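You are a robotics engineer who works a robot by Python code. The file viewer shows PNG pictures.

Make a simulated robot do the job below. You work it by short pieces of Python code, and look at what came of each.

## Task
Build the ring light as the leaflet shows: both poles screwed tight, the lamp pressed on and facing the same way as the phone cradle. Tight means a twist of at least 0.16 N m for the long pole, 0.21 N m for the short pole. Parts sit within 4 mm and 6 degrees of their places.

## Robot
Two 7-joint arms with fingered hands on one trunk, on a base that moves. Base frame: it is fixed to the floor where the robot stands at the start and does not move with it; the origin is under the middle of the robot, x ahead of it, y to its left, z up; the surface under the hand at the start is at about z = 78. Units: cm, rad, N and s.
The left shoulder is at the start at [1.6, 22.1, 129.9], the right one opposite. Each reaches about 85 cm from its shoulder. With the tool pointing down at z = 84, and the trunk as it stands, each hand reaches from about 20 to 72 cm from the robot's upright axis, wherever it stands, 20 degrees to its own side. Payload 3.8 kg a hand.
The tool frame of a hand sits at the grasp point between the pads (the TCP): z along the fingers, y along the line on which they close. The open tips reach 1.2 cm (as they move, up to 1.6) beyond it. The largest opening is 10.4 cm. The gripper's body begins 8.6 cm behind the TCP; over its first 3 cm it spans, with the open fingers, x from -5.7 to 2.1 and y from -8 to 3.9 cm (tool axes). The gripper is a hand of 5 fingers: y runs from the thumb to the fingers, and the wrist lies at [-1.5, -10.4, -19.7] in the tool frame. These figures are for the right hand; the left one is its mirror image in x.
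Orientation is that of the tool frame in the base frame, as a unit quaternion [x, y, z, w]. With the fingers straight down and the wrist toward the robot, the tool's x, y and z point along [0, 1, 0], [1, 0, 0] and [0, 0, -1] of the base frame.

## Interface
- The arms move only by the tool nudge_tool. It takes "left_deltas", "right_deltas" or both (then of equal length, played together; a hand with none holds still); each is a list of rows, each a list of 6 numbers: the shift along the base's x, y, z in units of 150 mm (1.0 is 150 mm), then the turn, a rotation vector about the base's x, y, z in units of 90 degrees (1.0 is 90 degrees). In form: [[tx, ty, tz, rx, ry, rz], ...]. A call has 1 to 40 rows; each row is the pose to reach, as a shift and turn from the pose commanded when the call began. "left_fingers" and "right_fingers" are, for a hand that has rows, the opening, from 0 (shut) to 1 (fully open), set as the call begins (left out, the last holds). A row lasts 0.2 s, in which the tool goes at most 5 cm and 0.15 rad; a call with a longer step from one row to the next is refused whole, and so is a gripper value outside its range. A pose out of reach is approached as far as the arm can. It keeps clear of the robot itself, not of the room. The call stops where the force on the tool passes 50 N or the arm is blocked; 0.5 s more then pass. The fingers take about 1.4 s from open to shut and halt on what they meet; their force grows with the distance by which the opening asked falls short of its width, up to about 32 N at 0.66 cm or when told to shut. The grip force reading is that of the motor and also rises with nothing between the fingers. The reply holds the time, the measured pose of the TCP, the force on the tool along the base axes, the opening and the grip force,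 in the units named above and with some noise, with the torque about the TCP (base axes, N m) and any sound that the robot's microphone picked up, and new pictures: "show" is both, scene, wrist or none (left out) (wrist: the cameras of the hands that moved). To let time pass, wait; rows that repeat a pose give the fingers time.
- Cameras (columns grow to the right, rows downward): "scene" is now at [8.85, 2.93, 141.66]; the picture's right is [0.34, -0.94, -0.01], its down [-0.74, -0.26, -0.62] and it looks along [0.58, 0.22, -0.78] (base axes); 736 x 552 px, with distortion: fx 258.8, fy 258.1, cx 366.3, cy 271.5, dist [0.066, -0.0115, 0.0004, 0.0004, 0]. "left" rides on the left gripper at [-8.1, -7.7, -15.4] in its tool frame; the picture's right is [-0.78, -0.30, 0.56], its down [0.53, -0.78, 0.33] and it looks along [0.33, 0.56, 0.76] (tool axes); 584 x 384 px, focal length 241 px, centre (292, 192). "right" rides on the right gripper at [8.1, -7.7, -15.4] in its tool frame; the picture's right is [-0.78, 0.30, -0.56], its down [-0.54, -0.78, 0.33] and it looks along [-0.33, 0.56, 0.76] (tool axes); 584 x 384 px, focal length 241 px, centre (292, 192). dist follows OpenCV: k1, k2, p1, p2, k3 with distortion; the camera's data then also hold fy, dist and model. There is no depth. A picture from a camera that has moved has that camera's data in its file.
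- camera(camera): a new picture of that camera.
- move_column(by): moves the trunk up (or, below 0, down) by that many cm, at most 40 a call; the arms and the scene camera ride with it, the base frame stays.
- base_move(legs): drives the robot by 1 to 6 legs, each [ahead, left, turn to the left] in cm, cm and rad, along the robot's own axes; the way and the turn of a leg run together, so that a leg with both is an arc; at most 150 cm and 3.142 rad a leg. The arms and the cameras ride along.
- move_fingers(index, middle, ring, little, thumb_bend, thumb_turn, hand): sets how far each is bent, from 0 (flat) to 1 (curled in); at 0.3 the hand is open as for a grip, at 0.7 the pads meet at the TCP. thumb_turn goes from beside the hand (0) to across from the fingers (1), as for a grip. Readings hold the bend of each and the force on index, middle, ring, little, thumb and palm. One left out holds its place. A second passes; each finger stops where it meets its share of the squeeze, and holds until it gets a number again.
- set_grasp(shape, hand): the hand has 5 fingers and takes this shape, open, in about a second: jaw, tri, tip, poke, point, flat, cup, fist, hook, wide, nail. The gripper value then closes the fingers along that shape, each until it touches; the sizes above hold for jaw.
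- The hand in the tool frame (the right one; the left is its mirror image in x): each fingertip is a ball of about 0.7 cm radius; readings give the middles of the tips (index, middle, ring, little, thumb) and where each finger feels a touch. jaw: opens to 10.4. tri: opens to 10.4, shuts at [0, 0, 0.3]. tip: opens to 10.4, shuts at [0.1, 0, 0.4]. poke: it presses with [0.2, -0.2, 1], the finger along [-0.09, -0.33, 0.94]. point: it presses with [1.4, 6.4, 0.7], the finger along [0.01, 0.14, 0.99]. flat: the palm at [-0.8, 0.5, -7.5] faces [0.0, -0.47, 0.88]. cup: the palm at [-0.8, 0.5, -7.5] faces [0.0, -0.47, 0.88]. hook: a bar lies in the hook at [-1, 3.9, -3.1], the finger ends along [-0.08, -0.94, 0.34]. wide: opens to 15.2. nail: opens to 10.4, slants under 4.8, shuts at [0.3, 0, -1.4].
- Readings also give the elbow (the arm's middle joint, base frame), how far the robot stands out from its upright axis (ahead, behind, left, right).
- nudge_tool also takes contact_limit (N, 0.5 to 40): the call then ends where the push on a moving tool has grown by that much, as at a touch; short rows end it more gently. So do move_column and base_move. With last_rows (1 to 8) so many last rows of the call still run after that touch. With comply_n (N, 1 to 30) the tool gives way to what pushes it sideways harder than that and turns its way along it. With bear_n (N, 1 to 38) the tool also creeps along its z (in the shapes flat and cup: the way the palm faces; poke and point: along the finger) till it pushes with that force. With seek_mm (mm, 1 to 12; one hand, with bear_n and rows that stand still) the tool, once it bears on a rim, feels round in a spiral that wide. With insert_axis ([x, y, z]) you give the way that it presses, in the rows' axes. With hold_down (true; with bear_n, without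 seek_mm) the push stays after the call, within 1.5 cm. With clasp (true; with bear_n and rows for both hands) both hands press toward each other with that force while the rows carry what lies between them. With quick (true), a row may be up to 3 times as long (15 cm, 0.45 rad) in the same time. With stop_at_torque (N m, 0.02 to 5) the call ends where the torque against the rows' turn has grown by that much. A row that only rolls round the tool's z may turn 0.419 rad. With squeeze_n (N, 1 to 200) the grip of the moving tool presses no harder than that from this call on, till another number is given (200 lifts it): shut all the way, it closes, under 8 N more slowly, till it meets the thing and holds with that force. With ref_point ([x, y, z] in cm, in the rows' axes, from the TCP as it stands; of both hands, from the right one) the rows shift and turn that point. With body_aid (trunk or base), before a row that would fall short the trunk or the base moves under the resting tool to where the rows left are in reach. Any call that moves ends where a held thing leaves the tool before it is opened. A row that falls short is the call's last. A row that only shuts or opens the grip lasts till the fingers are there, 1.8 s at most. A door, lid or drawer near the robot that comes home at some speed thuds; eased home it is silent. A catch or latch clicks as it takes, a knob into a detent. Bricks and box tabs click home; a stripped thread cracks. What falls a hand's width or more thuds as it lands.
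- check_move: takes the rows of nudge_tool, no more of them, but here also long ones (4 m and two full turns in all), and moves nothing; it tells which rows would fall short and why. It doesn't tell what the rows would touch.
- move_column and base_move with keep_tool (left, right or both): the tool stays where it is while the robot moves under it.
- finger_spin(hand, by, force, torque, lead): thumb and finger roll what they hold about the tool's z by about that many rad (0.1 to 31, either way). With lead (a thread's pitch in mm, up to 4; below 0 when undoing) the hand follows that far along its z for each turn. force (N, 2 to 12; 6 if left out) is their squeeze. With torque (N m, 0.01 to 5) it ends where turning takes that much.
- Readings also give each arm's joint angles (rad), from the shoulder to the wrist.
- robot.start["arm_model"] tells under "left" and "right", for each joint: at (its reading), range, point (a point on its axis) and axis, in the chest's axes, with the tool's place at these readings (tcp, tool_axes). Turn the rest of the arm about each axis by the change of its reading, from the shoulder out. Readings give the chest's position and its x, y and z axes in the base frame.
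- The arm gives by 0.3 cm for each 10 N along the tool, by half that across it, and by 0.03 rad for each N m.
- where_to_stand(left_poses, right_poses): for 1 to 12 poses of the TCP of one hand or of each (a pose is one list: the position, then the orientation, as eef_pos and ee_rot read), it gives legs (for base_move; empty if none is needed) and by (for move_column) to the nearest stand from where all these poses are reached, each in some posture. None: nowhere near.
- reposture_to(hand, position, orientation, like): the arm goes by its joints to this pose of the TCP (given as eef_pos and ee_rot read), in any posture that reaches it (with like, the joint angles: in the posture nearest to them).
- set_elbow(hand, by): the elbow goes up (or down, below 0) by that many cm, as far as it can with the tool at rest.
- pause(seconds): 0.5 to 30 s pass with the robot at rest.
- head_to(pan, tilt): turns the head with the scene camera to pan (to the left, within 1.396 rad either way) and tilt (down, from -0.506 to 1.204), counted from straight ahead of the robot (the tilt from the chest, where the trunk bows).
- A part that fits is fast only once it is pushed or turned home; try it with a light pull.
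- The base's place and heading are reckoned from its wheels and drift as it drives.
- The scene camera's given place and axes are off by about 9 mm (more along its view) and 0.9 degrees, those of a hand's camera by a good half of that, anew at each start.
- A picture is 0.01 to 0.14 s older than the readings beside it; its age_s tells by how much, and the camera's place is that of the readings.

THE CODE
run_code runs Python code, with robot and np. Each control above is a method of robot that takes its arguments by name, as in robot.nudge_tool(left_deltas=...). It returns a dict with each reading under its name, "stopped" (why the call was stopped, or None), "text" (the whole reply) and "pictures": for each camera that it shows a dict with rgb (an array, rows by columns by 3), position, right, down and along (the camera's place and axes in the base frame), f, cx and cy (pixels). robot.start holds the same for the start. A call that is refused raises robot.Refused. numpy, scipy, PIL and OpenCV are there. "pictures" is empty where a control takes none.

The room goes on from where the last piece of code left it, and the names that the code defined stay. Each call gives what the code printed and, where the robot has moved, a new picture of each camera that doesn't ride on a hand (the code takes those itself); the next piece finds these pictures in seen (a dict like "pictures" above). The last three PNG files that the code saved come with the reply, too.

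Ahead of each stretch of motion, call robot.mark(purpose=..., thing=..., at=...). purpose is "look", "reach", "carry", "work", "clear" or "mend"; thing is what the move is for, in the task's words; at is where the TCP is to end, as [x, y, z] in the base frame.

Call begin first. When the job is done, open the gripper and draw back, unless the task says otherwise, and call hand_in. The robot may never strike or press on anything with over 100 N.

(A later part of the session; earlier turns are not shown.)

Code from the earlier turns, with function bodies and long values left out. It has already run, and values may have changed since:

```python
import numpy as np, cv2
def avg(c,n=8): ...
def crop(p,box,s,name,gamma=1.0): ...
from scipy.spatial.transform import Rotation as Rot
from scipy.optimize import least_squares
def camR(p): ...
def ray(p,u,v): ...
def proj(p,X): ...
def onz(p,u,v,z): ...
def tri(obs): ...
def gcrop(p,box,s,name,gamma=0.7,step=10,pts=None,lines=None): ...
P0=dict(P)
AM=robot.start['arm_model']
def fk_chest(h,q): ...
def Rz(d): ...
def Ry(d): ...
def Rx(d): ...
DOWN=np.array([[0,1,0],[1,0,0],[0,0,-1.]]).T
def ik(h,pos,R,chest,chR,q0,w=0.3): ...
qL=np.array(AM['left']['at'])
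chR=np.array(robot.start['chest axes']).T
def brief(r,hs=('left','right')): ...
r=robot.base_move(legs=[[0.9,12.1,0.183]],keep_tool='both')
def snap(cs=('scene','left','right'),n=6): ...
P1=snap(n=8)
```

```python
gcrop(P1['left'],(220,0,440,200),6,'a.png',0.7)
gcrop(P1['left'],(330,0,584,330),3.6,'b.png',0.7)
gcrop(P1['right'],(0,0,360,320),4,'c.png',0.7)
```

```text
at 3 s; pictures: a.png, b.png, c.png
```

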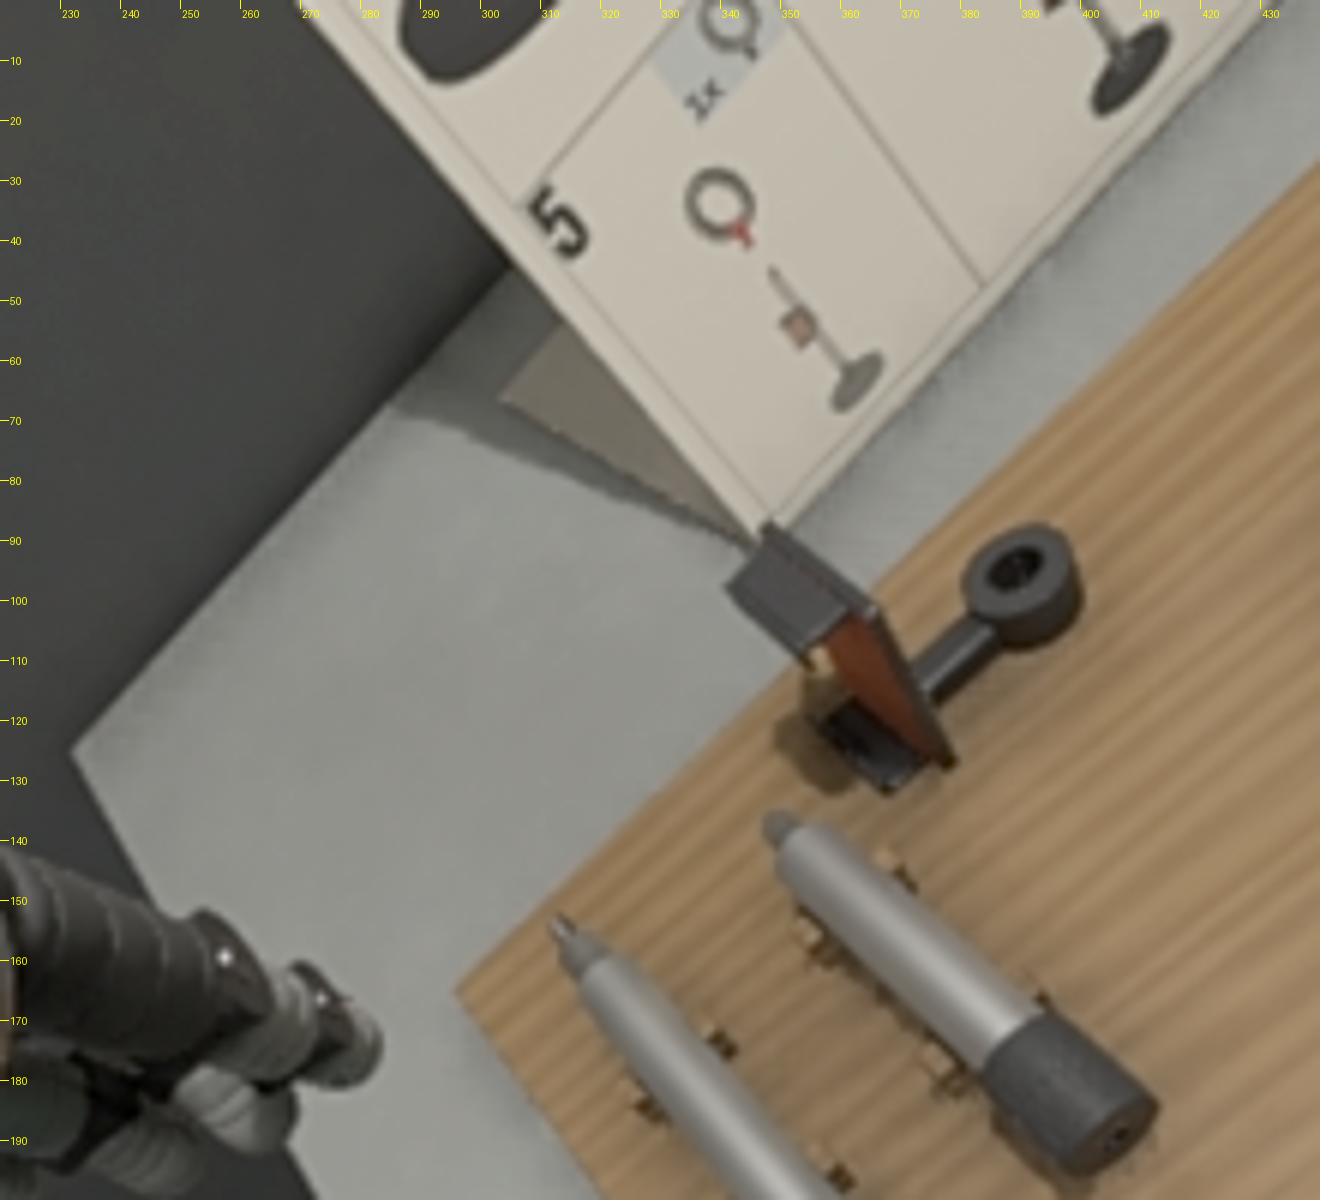

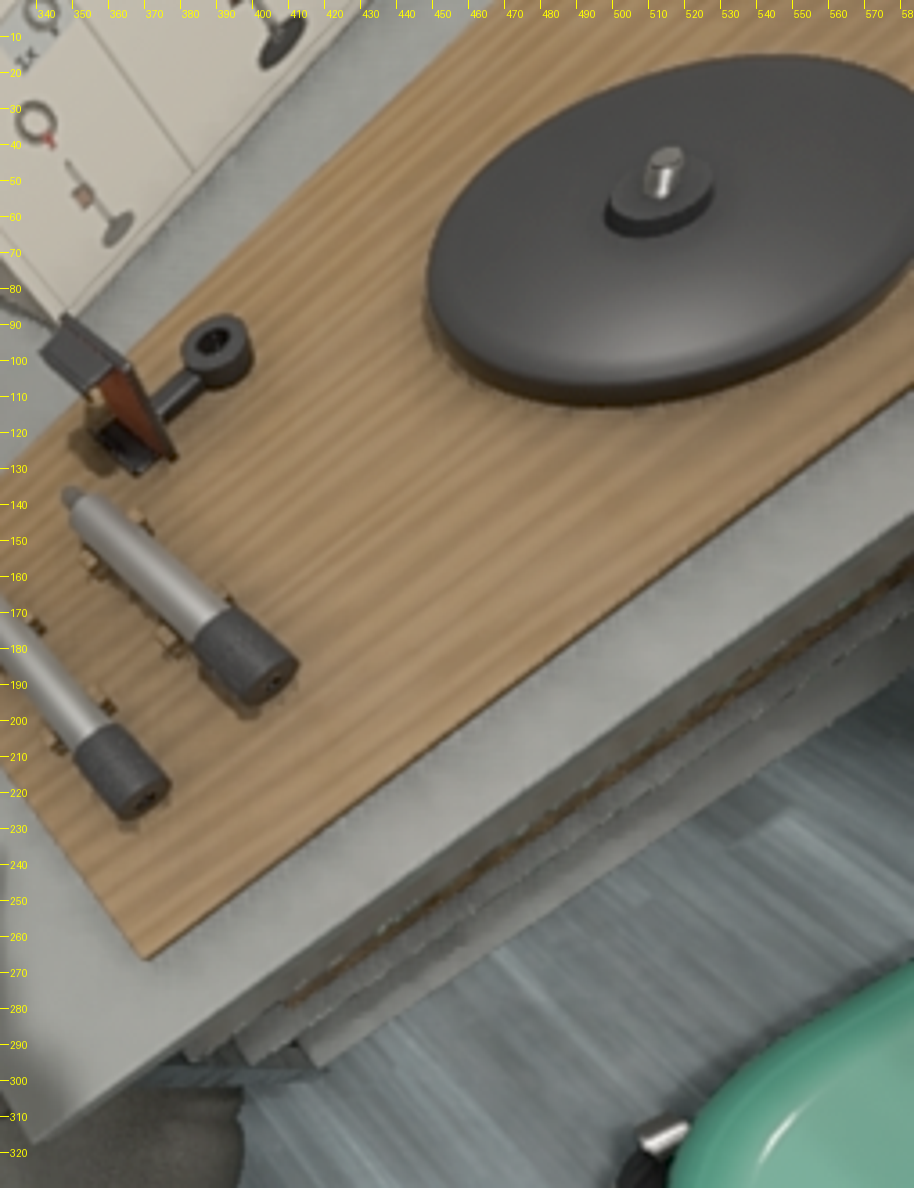

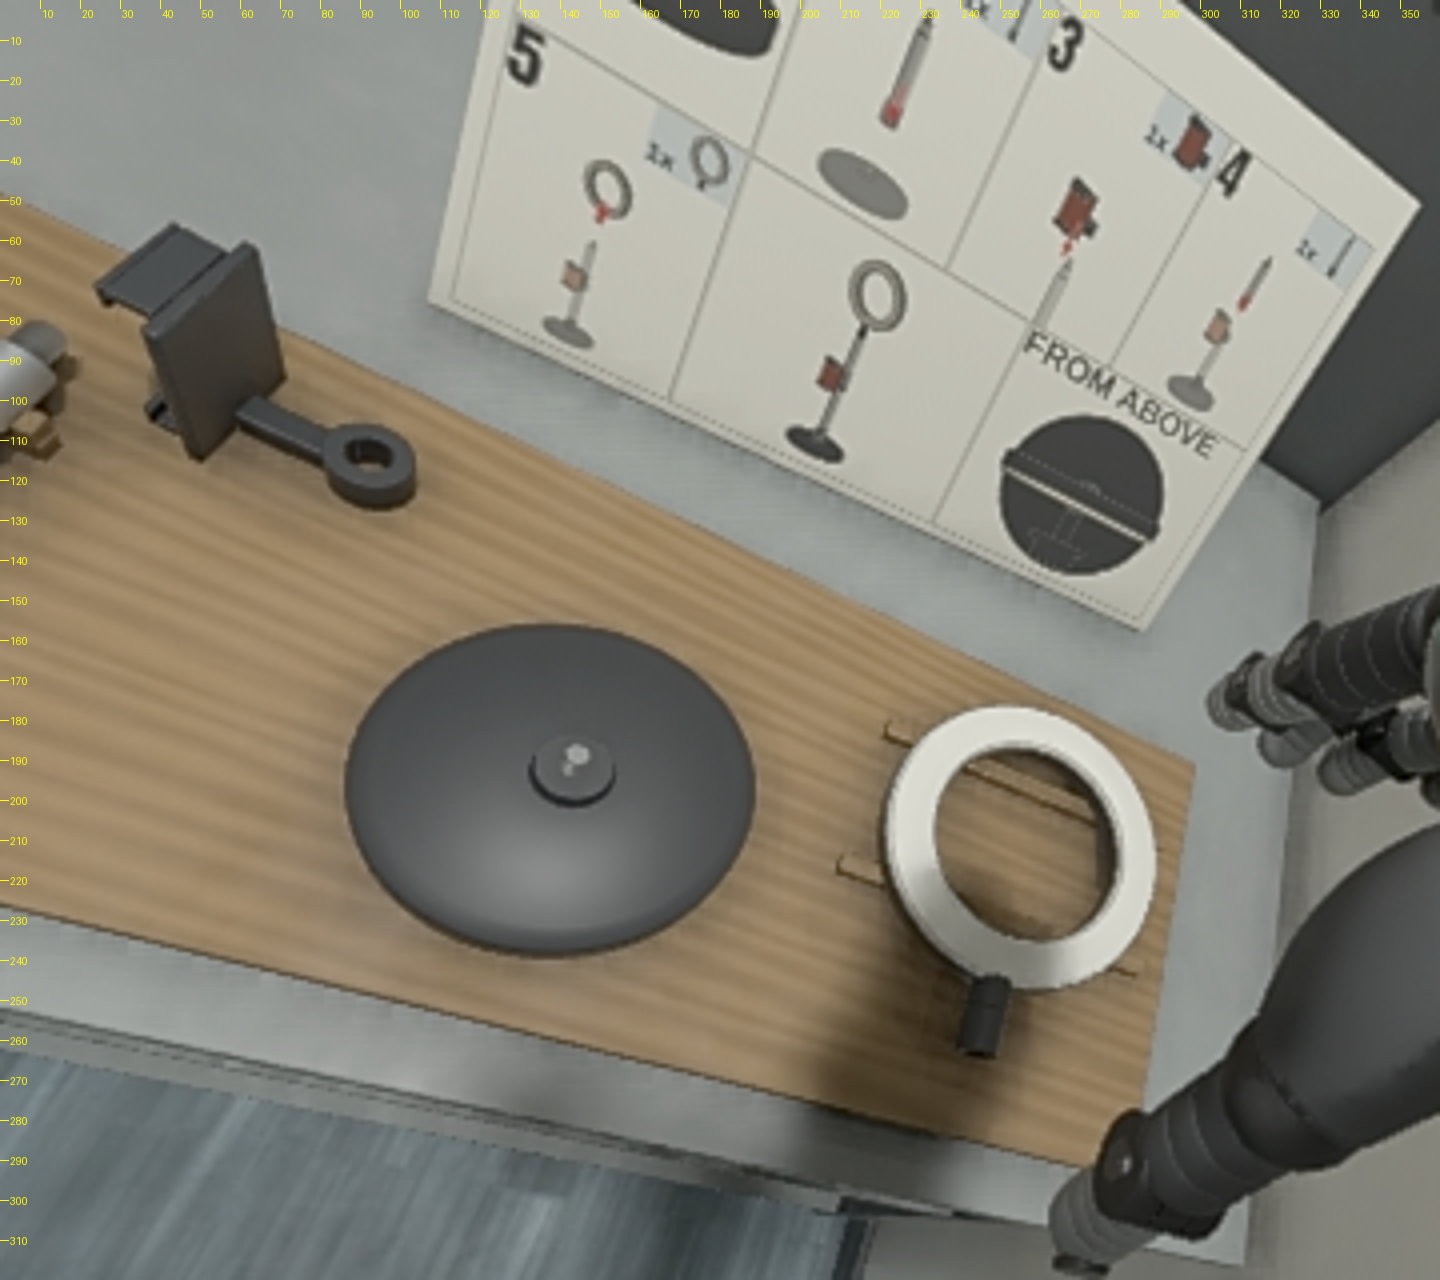

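```python
V={'S0':P0['scene'],'L0':P0['left'],'R0':P0['right'],'S1':P1['scene'],'L1':P1['left'],'R1':P1['right']}
OBS=[]
def add(view,org,s,sig=0.4,**kw):
    for k,(x,y) in kw.items(): OBS.append((view,k,org[0]+x/s,org[1]+y/s,sig))
add('S1',(395,140),7,l5=(232,588),b5=(194,745),bf=(475,793),lf=(536,599),b2=(503,486),b4=(1027,573),lbr=(1043,948),lbl=(66,755))
add('S1',(300,230),8,st=(1146,587),ch=(841,305),bFL=(373,112),bNL=(80,607))
add('S1',(470,270),7,bNR=(803,903))
add('L1',(220,0),6,l5=(720,204),b5=(857,382),bf=(1131,71),ch=(1015,569),bFL=(454,991),tFL=(70,752))
add('L1',(330,0),3.6,st=(665,157),bNL=(146,960),tNL=(36,1145))
add('R1',(0,0),4,l5=(608,189),b5=(568,332),bf=(815,444),lf=(877,295),b2=(862,184),b4=(1190,393),lbr=(1143,632),lbl=(427,301),ch=(367,452),st=(577,753),bFR=(1196,764),tNR=(1245,1266))
add('S0',(230,220),8,st=(1068,497),ch=(801,289),bFL=(338,170),bNL=(44,692),b5=(939,114),bf=(1232,124),lbl=(806,143))
add('S0',(380,240),9,bFR=(843,229),bNR=(934,932),lbr=(668,54))
add('S0',(0,150),3.2,0.7,tNL=(637,525),tFL=(901,124)); add('S0',(380,0),2.4,0.7,tNR=(344,870))
add('L0',(430,0),8,st=(666,352)); add('L0',(285,70),7,ch=(722,180),bFL=(72,682)); add('L0',(0,0),2,0.7,bNL=(745,536),l5=(676,71),b5=(722,129),bf=(812,26))
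add('R0',(0,40),4.5,st=(643,665),ch=(402,326),bFR=(1338,675),lbr=(1280,522),lbl=(468,155),bf=(907,313),lf=(975,143),b5=(626,188))
CAL={c:np.zeros(6) for c in ('scene','left','right')}
ODO=np.zeros(3)
def corr(p,cal=None,old=False,odo=None,ve=None):
    cal=CAL[p['cam']] if cal is None else cal
    R=camR(p); u,_,vt=np.linalg.svd(R); R=u@vt
    pos=np.array(p['position'])+R@cal[:3]; R=R@Rot.from_rotvec(cal[3:]).as_matrix()
    if ve is not None: pos=pos+ve[:3]; R=Rot.from_rotvec(ve[3:]).as_matrix()@R
    if old:
        odo=ODO if odo is None else odo
        Z=Rot.from_rotvec([0,0,odo[2]]).as_matrix(); pos=Z@pos+[odo[0],odo[1],0]; R=Z@R
    q=dict(p); q['position']=pos; q['right'],q['down'],q['along']=R.T; return q
LM={}; EXTRA=[]
def BA(verbose=True):
    global ODO
    names=sorted({o[1] for o in OBS if sum(1 for x in OBS if x[1]==o[1])>1}); vs=sorted({o[0] for o in OBS})
    for n in names:
        if n not in LM: LM[n]=tri([(corr(V[o[0]],old=o[0] in('S0','L0','R0')),o[2],o[3]) for o in OBS if o[1]==n])[0]
    x0=np.r_[CAL['scene'],CAL['left'],CAL['right'],ODO,np.zeros(6*len(vs)),np.concatenate([LM[n] for n in names])]
    ob=[o for o in OBS if o[1] in names]
    byv={v:[o for o in ob if o[0]==v] for v in vs}
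    def un(x): return {'scene':x[:6],'left':x[6:12],'right':x[12:18]},x[18:21],x[21:21+6*len(vs)].reshape(-1,6),dict(zip(names,x[21+6*len(vs):].reshape(-1,3)))
    def f(x):
        cal,odo,ve,lm=un(x); res=[]
        for i,v in enumerate(vs):
            if not byv[v]: continue
            p=corr(V[v],cal[V[v]['cam']],v in('S0','L0','R0'),odo,ve[i])
            q=proj(p,np.array([lm[o[1]] for o in byv[v]]))
            res.append(((q-np.array([o[2:4] for o in byv[v]]))/np.array([o[4] for o in byv[v]])[:,None]).ravel())
        res+= [cal['scene']/[.5,.5,.8,.009,.009,.009],cal['left']/[.3,.3,.4,.006,.006,.006],cal['right']/[.3,.3,.4,.006,.006,.006],odo/[.4,.4,.008],(ve/[.04,.04,.04,.0012,.0012,.0012]).ravel()]
        zb=[lm[k][2] for k in ('bFL','bFR','bNL','bNR')]; res.append((zb-np.mean(zb))/0.03)
        zb=[lm[k][2] for k in ('tFL','tNL','tNR')]; res.append((zb-np.mean(zb))/0.05)
        res.append((lm['bFL']+lm['bNR']-lm['bFR']-lm['bNL'])/0.05)
        res.append([(np.linalg.norm(lm['bFL']-lm['bNR'])-np.linalg.norm(lm['bFR']-lm['bNL']))/0.05])
        for e in EXTRA: res.append(np.atleast_1d(e(cal,lm)))
        return np.concatenate(res)
    s=least_squares(f,x0,loss='soft_l1',f_scale=2.0,x_scale='jac')
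    cal,ODO,ve,lm=un(s.x); CAL.update(cal); LM.update(lm)
    C=np.linalg.pinv(s.jac.T@s.jac); sd=np.sqrt(np.diag(C)); _,_,_,sl=un(sd)
    global VE; VE=dict(zip(vs,ve))
    if verbose:
        print('cost',s.cost,'n',len(s.fun)-len(s.x),'odo',ODO)
        for c in cal: print(c,cal[c][:3],np.degrees(cal[c][3:]))
        for n in names: print(n,lm[n].round(2),'+-',sl[n].round(2))
        i=0
        for v in vs:
            for o in byv[v]:
                e=s.fun[i:i+2]*o[4]; i+=2
                if np.abs(e).max()>0.8: print('  big',v,o[1],e.round(1))
BA()
```

```text
cost 19.237511847543686 n 84 odo [ 0.02   0.212 -0.002]
scene [-0.199 -0.577  1.335] [ 0.726  0.027 -0.326]
left [ 0.095 -0.243  0.408] [-0.082  0.397 -0.116]
right [-0.061  0.221 -0.758] [ 0.127 -0.19   0.251]
b2 [79.1  24.93 91.82] +- [1.07 0.38 0.82]
b4 [84.73  5.33 91.13] +- [3.64 0.68 2.51]
b5 [70.01 32.88 79.96] +- [0.59 0.31 0.58]
bFL [58.72 55.62 79.06] +- [0.53 0.4  0.59]
bFR [71.15 -9.15 79.05] +- [0.64 0.46 0.59]
bNL [33.37 50.74 79.05] +- [0.34 0.35 0.59]
bNR [ 45.8  -14.01  79.05] +- [0.44 0.48 0.59]
bf [73.31 20.77 80.28] +- [0.62 0.31 0.59]
ch [57.64 33.48 81.19] +- [0.48 0.29 0.55]
l5 [73.6  33.8  86.39] +- [0.62 0.32 0.53]
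lbl [67.76 38.28 78.41] +- [0.68 0.4  0.75]
lbr [79.42 -2.52 77.48] +- [0.91 0.45 0.84]
lf [77.34 21.88 88.31] +- [1.01 0.35 0.87]
st [49.61 19.26 84.03] +- [0.41 0.27 0.52]
tFL [87.45 70.07 78.31] +- [1.02 0.67 0.67]
tNL [28.63 58.85 78.31] +- [0.34 0.45 0.67]
tNR [ 44.54 -23.18  78.31] +- [0.45 0.58 0.67]
at 3 s; pictures: none, as the robot has not moved
```

```python
ST={}
def upd(r):
    ST.update({k:v for k,v in r.items() if k not in('pictures',)}); return r
upd(r)
def pose(h): return np.array(ST[h+'_eef_pos'],float),Rot.from_quat(ST[h+'_ee_rot']).as_matrix()
def path(p0,R0,wps,vmax=4.0,wmax=0.125,n=None,ref=None):
    # smooth path through waypoints [(pos,R)], rows relative to (p0,R0)
    from scipy.interpolate import PchipInterpolator
    from scipy.spatial.transform import RotationSpline, Slerp
    ps=np.array([p0]+[np.array(w[0],float) for w in wps]); Rs=Rot.from_matrix([R0]+[w[1] for w in wps])
    d=[max(np.linalg.norm(ps[i+1]-ps[i])/vmax,(Rs[i+1]*Rs[i].inv()).magnitude()/wmax,1e-3) for i in range(len(wps))]
    s=np.r_[0,np.cumsum(d)]
    fp=PchipInterpolator(s,ps) if len(wps)>1 else (lambda t: ps[0]+np.outer(np.asarray(t)/s[-1],ps[1]-ps[0]))
    fr=Slerp(s,Rs)
    N=n or max(2,int(np.ceil(s[-1]))+2)
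    while True:
        k=np.arange(N)+0.5; v=np.minimum(1,np.minimum(k,N-k)/2.0+0.1); t=np.clip(np.cumsum(v)/v.sum()*s[-1],0,s[-1])
        PP=fp(t); RR=fr(t)
        dp=np.linalg.norm(np.diff(np.vstack([p0,PP]),axis=0),axis=1).max()
        allR=Rot.concatenate([Rs[0],RR]); dr=(allR[1:]*allR[:-1].inv()).magnitude().max()
        if dp<4.8 and dr<0.145: break
        N+=1
    rv=(RR*Rs[0].inv()).as_rotvec()
    return np.hstack([(PP-p0)/15,rv/(np.pi/2)]).tolist()
def rows_for(h,wps,**k):
    p0,R0=pose(h); return path(p0,R0,wps,**k)
def go(h,wps,f=None,vmax=4.0,wmax=0.125,n=None,check=True,quiet=False,**kw):
    rows=rows_for(h,wps,vmax=vmax,wmax=wmax,n=n)
    if check:
        c=robot.check_move(**{h+'_deltas':rows})
        if not c['text'].startswith('every row is in reach'): print('NOT MOVED:',c['text']); return None
    a={h+'_deltas':rows}
    if f is not None: a[h+'_fingers']=f
    r=upd(robot.nudge_tool(**a,**kw))
    if not quiet: brief(r,(h,)); extra(r)
    return r
def extra(r):
    for l in r['text'].split('\n'):
        k=l.split(':')[0]
        if not (k.startswith('left_') or k.startswith('right_') or k in('time_s','trunk travel left (down, up)','robot x, y, heading','stands out','chest position','chest axes','head pan, tilt')): print('  >>',l)
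S1,L1,R1=[corr(V[k]) for k in('S1','L1','R1')]
print('long end',tri([(S1,300+251/8,230+503/8),(L1,330+146/3.6,802/3.6)]))
print('long tip',tri([(S1,300+441/8,230+153/8),(L1,220+558/6,922/6)]))
print('short end',tri([(S1,300+445/8,230+553/8),(L1,220+1117/6,1136/6)]))
print('short tip',tri([(S1,300+579/8,230+250/8),(L1,220+776/6,820/6)]))
RPICK=Rz(100.7)@DOWN
robot.mark(purpose='reach',thing='long pole',at=[47.3,48.8,81.2])
upd(robot.set_grasp(shape='tri',hand='left'))
r=go('left',[([47.2,48.8,89.5],RPICK)],f=0.55)
print(ST['left_fingertips'])
P2=snap(); V['L2']=P2['left']
gcrop(P2['left'],(0,0,584,384),2.5,'a.png',0.7,20)
```

```text
long end (array([38.939, 47.266, 80.842]), [[-0.3, 0.3], [-0.1, -0.7]])
long tip (array([56.52 , 50.508, 81.386]), [[0.1, -0.2], [0.3, 0.3]])
short end (array([40.77 , 40.291, 80.838]), [[-0.1, 0.1], [-0.1, -0.2]])
short tip (array([54.58 , 43.005, 81.706]), [[0.0, -0.1], [0.1, 0.1]])
t 7.6 stopped: None
  left pos [47.41, 48.65, 89.53] q [-0.092, 0.996, -0.001, -0.002] F [0.9, -0.6, -0.4] T [0.02, 0.02, -0.02] gap 5.67 grip 0.2
    joints [0.593, 0.045, -0.234, 1.183, -0.489, -1.82, 1.627] elbow [15.0, 38.02, 107.05] ff [0.0, 0.0, 0.0, 0.1, 0.1, 0.0]
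  >> left joints allow a turn about the tool's z of: [3.491, -0.698]
[[-0.84, 3.63, 0.41], [0.84, 3.65, 0.37], [2.48, -0.76, -5.58], [3.64, -0.76, -6.25], [-0.06, -3.63, 0.22]]
at 8 s; pictures: scene, a.png
```

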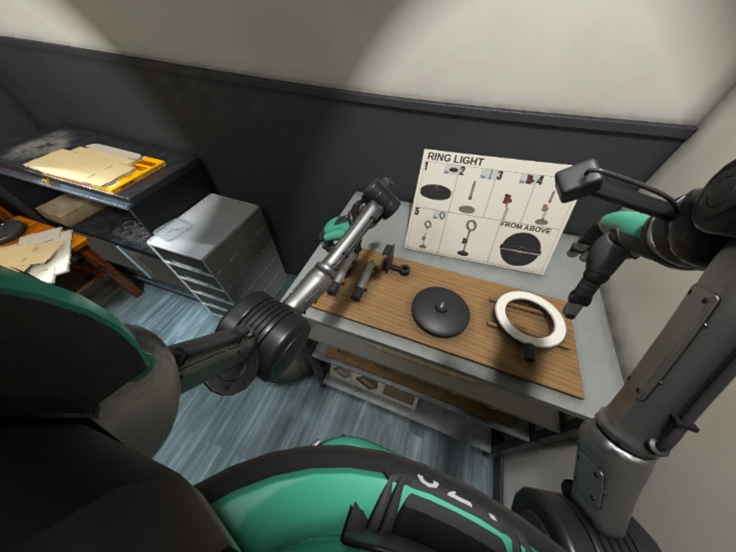

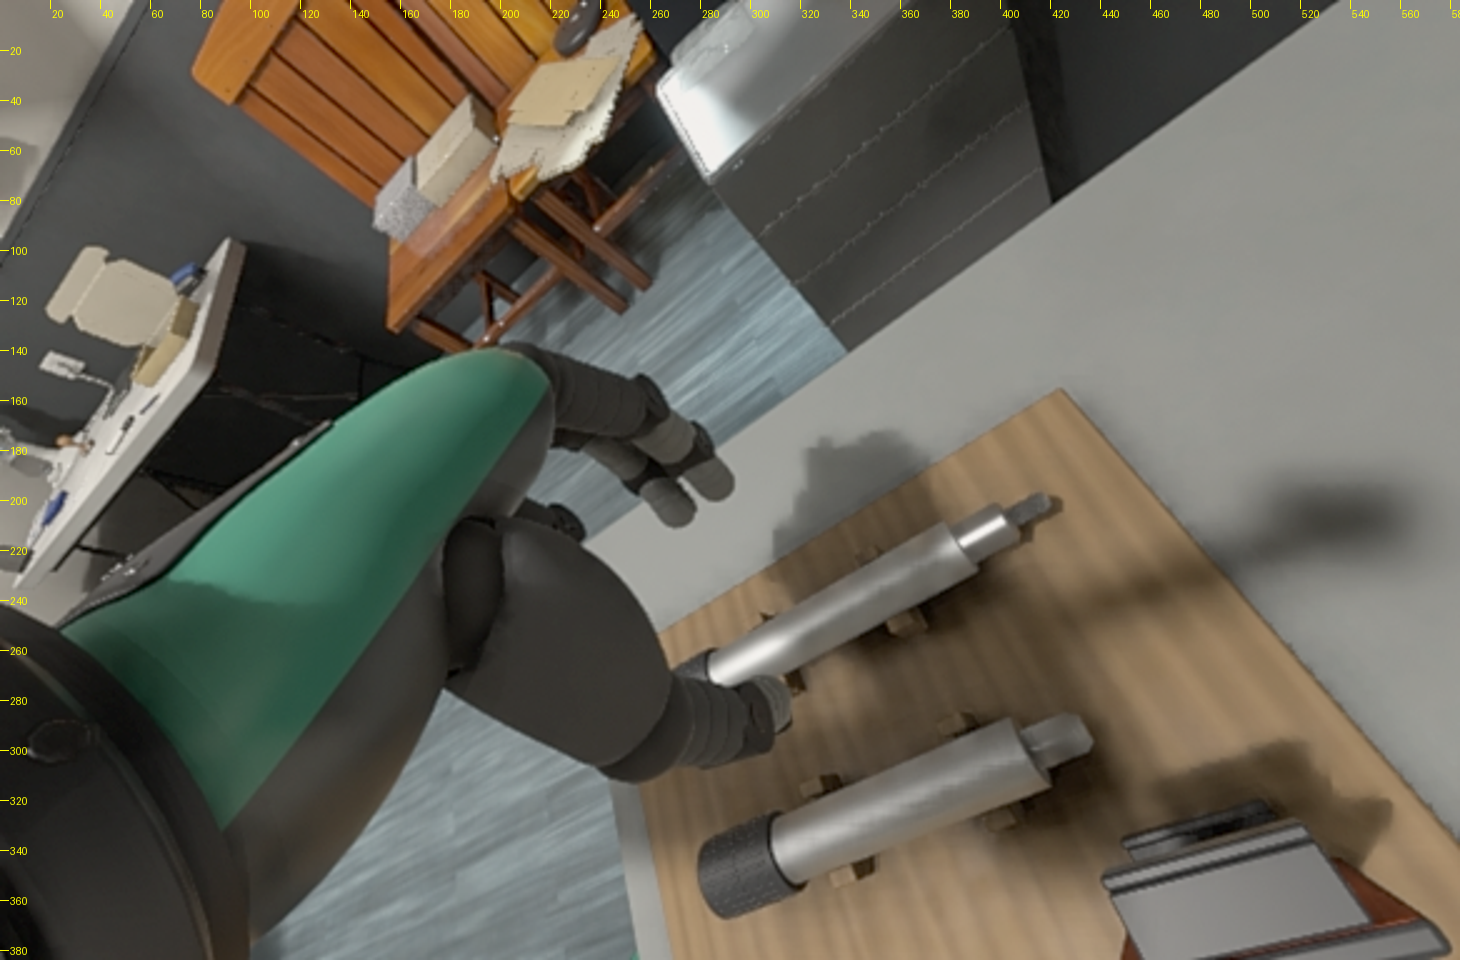

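```python
P2=snap(('left',),n=16); V['L2']=P2['left']
gcrop(P2['left'],(260,145,450,290),7,'a.png',0.7)
gcrop(P2['left'],(270,270,450,380),8,'b.png',0.7)
gcrop(P2['left'],(395,270,450,325),18,'c.png',1.0,5)
```

```text
at 8 s; pictures: a.png, b.png, c.png
```

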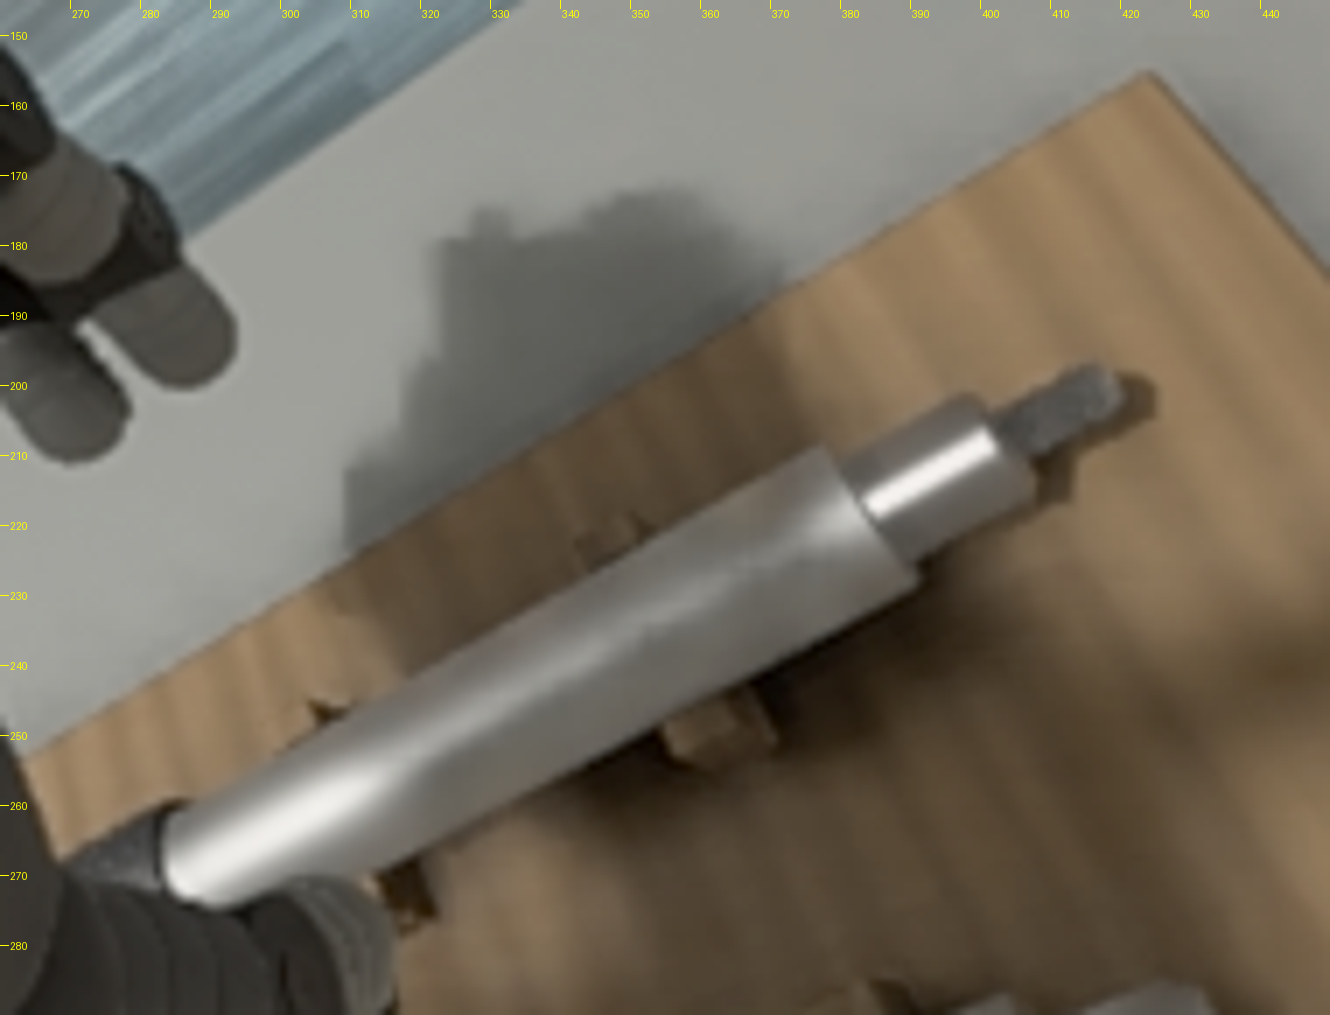

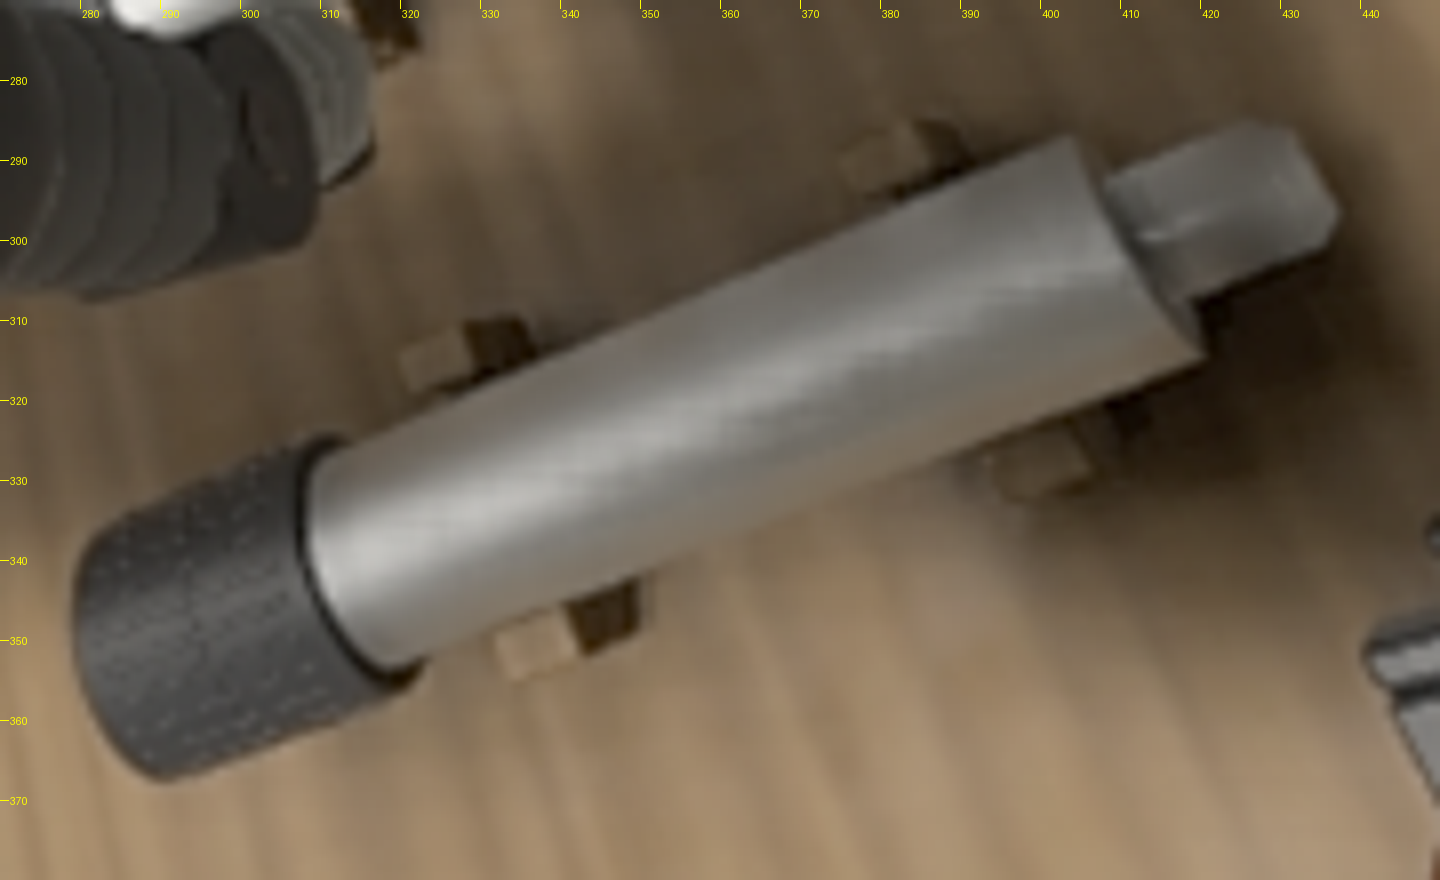

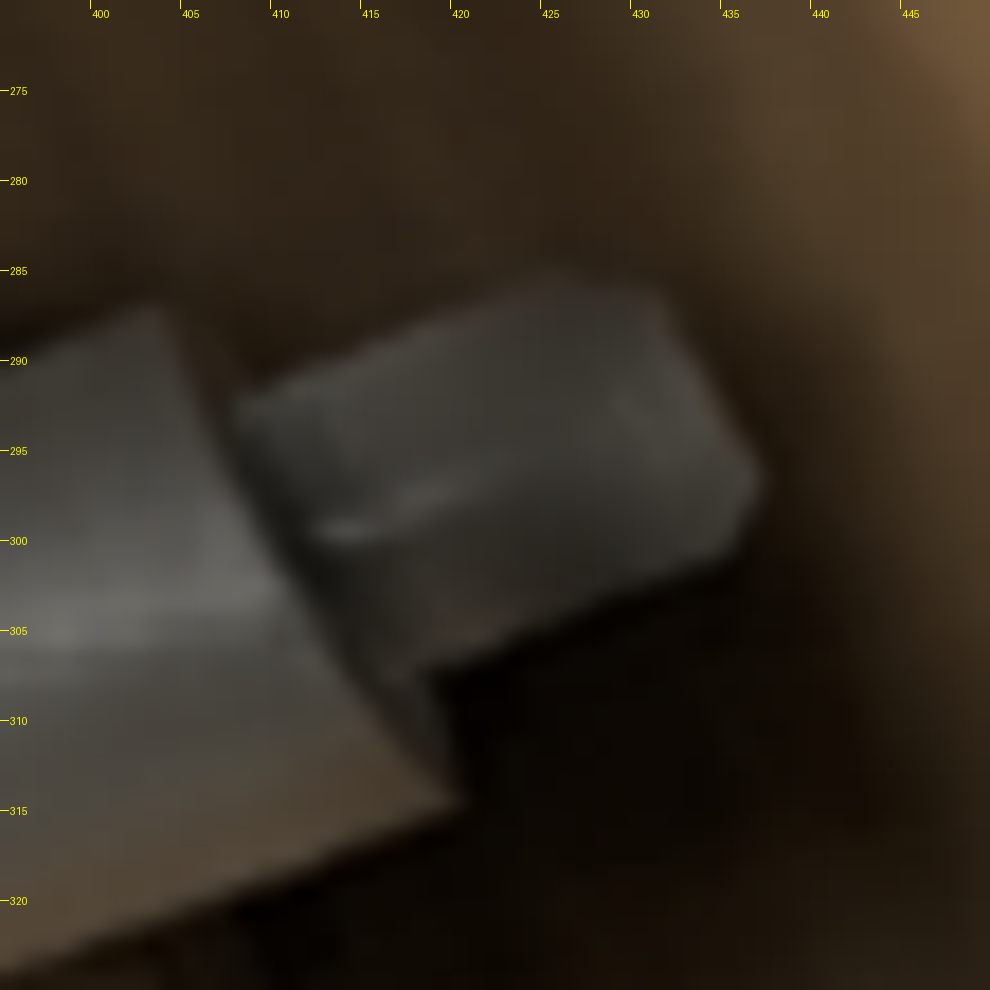

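```python
def orth(R): u,_,vt=np.linalg.svd(R); return u@vt
MR={'left':orth(np.array([[-0.7755,-0.2965,0.5574],[0.5358,-0.7762,0.3325],[0.334,0.5565,0.7607]]).T),
    'right':orth(np.array([[-0.7755,0.2965,-0.5574],[-0.5358,-0.7762,0.3325],[-0.334,0.5565,0.7607]]).T)}
MP={'left':np.array([-8.1,-7.7,-15.4]),'right':np.array([8.1,-7.7,-15.4])}
def toolcam(h,cal=None):
    p={'cam':h,'position':MP[h],'right':MR[h][:,0],'down':MR[h][:,1],'along':MR[h][:,2],'f':240.8,'cx':292.,'cy':192.}
    return corr(p,cal)
def tool_from_pic(p):
    R=orth(camR(p))@MR[p['cam']].T; return p['position']-R@MP[p['cam']],R
print(tool_from_pic(P2['left']),pose('left'))
add('L2',(260,145),7,bFL=(1149,69),ltip=(1109,381)); add('L2',(270,270),8,stip=(1317,172))
add('L1',(220,0),6,0.7,ltip=(558,924),stip=(778,823)); add('S1',(300,230),8,0.8,ltip=(440,157),stip=(578,254))
add('R1',(0,0),4,0.9,stip=(52,338))
EXTRA.append(lambda cal,lm:((proj(toolcam('left',cal['left']),np.array([[-0.84,3.63,0.41],[0.84,3.65,0.37]]))-np.array([[260+187/7,145+338/7],[260+77/7,145+411/7]]))/0.8).ravel())
BA()
```

```text
(array([47.382, 48.774, 89.641]), array([[-0.983, -0.185, -0.002],
       [-0.185,  0.983, -0.002],
       [ 0.003, -0.001, -1.   ]])) (array([47.41, 48.65, 89.53]), array([[-0.983, -0.183, -0.004],
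       [-0.183,  0.983, -0.002],
       [ 0.004, -0.002, -1.   ]]))
cost 25.070134428783298 n 98 odo [ 0.038  0.209 -0.002]
scene [-0.38  -0.385  1.407] [ 0.737 -0.176 -0.418]
left [0.23  0.149 0.542] [-0.284  0.074 -0.153]
right [-0.261  0.195 -0.76 ] [ 0.167 -0.457  0.092]
b2 [79.12 25.43 91.45] +- [0.91 0.29 0.72]
b4 [85.06  5.74 90.55] +- [3.4  0.6  2.35]
b5 [69.94 33.42 79.55] +- [0.24 0.16 0.31]
bFL [58.53 56.18 78.73] +- [0.11 0.12 0.26]
bFR [71.16 -8.74 78.72] +- [0.32 0.35 0.26]
bNL [33.1  51.2  78.72] +- [0.09 0.1  0.26]
bNR [ 45.74 -13.69  78.72] +- [0.27 0.37 0.26]
bf [73.36 21.27 79.77] +- [0.28 0.21 0.33]
ch [57.51 33.96 80.81] +- [0.16 0.14 0.26]
l5 [73.54 34.33 86.01] +- [0.27 0.17 0.29]
lbl [67.56 38.78 78.14] +- [0.41 0.28 0.55]
lbr [79.39 -2.06 77.12] +- [0.68 0.36 0.68]
lf [77.37 22.37 87.91] +- [0.85 0.26 0.76]
ltip [56.33 51.06 80.96] +- [0.1  0.11 0.28]
st [49.55 19.65 83.55] +- [0.15 0.18 0.22]
stip [54.64 43.46 80.78] +- [0.1  0.1  0.24]
tFL [87.35 70.83 78.02] +- [0.63 0.39 0.43]
tNL [28.31 59.26 78.02] +- [0.12 0.23 0.43]
tNR [ 44.52 -22.88  78.03] +- [0.3  0.47 0.43]
  big L0 bNL [-1.   0.4]
  big S1 stip [0.8 0.3]
at 8 s; pictures: none, as the robot has not moved
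```

```python
from scipy.ndimage import map_coordinates, gaussian_filter
ps=np.array([robot.camera(camera='left')['pictures']['left']['position'] for i in range(6)]); print(ps.std(0),ps.mean(0),P2['left']['position'])
def sil(p,A,d,s,r,side):
    X=A+np.outer(s,d); v=p['position']-X; v=v-np.outer(v@d,d); D=np.linalg.norm(v,axis=1,keepdims=True); v=v/D
    n=np.cross(d,v); c=r/D
    return X+r*(c*v+side*np.sqrt(1-c*c)*n)
def circ(C,d,r,n=48):
    a=np.cross(d,[0.3,0.5,0.81]); a/=np.linalg.norm(a); b=np.cross(d,a); t=np.linspace(0,2*np.pi,n)
    return C+r*(np.outer(np.cos(t),a)+np.outer(np.sin(t),b))
def wire(p,A,d,prof):
    L=[]
    for s0,s1,r in prof:
        for side in(1,-1): L.append(sil(p,A,d,np.array([s0,s1]),r,side))
        L+= [circ(A+s0*d,d,r),circ(A+s1*d,d,r)]
    return L
def edges(p,A,d,segs,w=3.0,step=0.35):
    img=gaussian_filter(p['rgb'].astype(float),(0.5,0.5,0)); img=np.sqrt(img+4); out=[]
    for k,(s0,s1,r) in enumerate(segs):
        s=np.arange(s0,s1,step)
        for side in(1,-1):
            q=proj(p,sil(p,A,d,s,r,side)); q2=proj(p,sil(p,A,d,s+0.2,r,side)); t=q2-q; t/=np.linalg.norm(t,axis=1,keepdims=True); n=np.c_[-t[:,1],t[:,0]]
            o=np.arange(-w,w+.01,0.1)
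            for i in range(len(s)):
                if not(3<q[i,0]<img.shape[1]-3 and 3<q[i,1]<img.shape[0]-3): continue
                pr=0
                for tt in(-1,0,1):
                    pts=q[i]+np.outer(o,n[i])+tt*t[i]
                    pr=pr+np.stack([map_coordinates(img[...,c],[pts[:,1]-.5,pts[:,0]-.5],order=1) for c in range(3)],1)/3
                ch=pr-pr.mean(1,keepdims=True)
                f=np.c_[pr.mean(1),2.0*ch]
                g=np.linalg.norm(f[10:]-f[:-10],axis=1); j=g.argmax()
                if 0<j<len(g)-1 and g[j]>0.25: out.append((k,side,s[i],q[i]+o[j+5]*n[i],n[i]))
    return out
def fitaxis(views,A,d,segs,fitr=True,w=3.0,iters=3,prior=(1.0,0.1),segv=None):
    A=np.array(A,float); d=np.array(d,float); d/=np.linalg.norm(d); rs=np.array([x[2] for x in segs]); r0=rs.copy()
    for it in range(iters):
        sg=[(a,b,r) for (a,b,_),r in zip(segs,rs)]
        E=[(p,e) for iv,p in enumerate(views) for e in edges(p,A,d,sg,w if it==0 else min(w,1.8)) if segv is None or segv(iv,e)]
        a=np.cross(d,[0.3,0.5,0.81]); a/=np.linalg.norm(a); b=np.cross(d,a)
        def un(x):
            dd=d+x[2]*a+x[3]*b; return A+x[0]*a+x[1]*b,dd/np.linalg.norm(dd),x[4:]
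        def f(x):
            A_,d_,r_=un(x)
            res=[((proj(p,sil(p,A_,d_,np.array([e[2]]),r_[e[0]],e[1]))[0]-e[3])@e[4])/0.3 for p,e in E]
            return np.r_[res,x[:2]/prior[0],x[2:4]/prior[1],(r_-r0)/(0.2 if fitr else 0.002)]
        s=least_squares(f,np.r_[0,0,0,0,rs],loss='cauchy')
        A,d,rs=un(s.x)
    res=s.fun[:len(E)]*0.3
    print('n',len(E),'med',np.median(np.abs(res)).round(2),'A',A,'d',d,'r',rs)
    return A,d,rs
S1,L1,R1,L2=[corr(V[k],ve=VE[k]) for k in('S1','L1','R1','L2')]
U=np.array([np.cos(np.radians(11.1)),np.sin(np.radians(11.1)),0]); Vv=np.array([-U[1],U[0],0])
AL,dL,rL=fitaxis([L1,L2],LM['ltip']-18*U,U,[(4.5,14,1.1)])
AS,dS,rS=fitaxis([L1,L2],LM['stip']-14.3*U,U,[(4.2,12,1.25),(0.3,3.0,1.5)])
PL=[(0,3.6,1.4),(3.6,14.8,rL[0]),(14.8,16.6,0.75),(16.6,18,0.35)]
PS=[(0,3.6,rS[1]),(3.6,12.7,rS[0]),(12.7,14.3,0.7)]
gcrop(L2,(260,180,450,380),6,'a.png',0.7,lines=wire(L2,AL,dL,PL)+wire(L2,AS,dS,PS))
gcrop(L1,(300,125,425,240),9,'b.png',0.7,lines=wire(L1,AL,dL,PL)+wire(L1,AS,dS,PS))
```

```text
[0. 0. 0.] [ 56.8   42.73 105.03] [ 56.8   42.73 105.03]
n 110 med 0.2 A [38.65  47.685 80.903] d [0.983 0.186 0.011] r [1.127]
n 120 med 0.13 A [40.585 40.832 80.346] d [0.982 0.188 0.014] r [1.149 1.439]
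at 8 s; pictures: a.png, b.png
```

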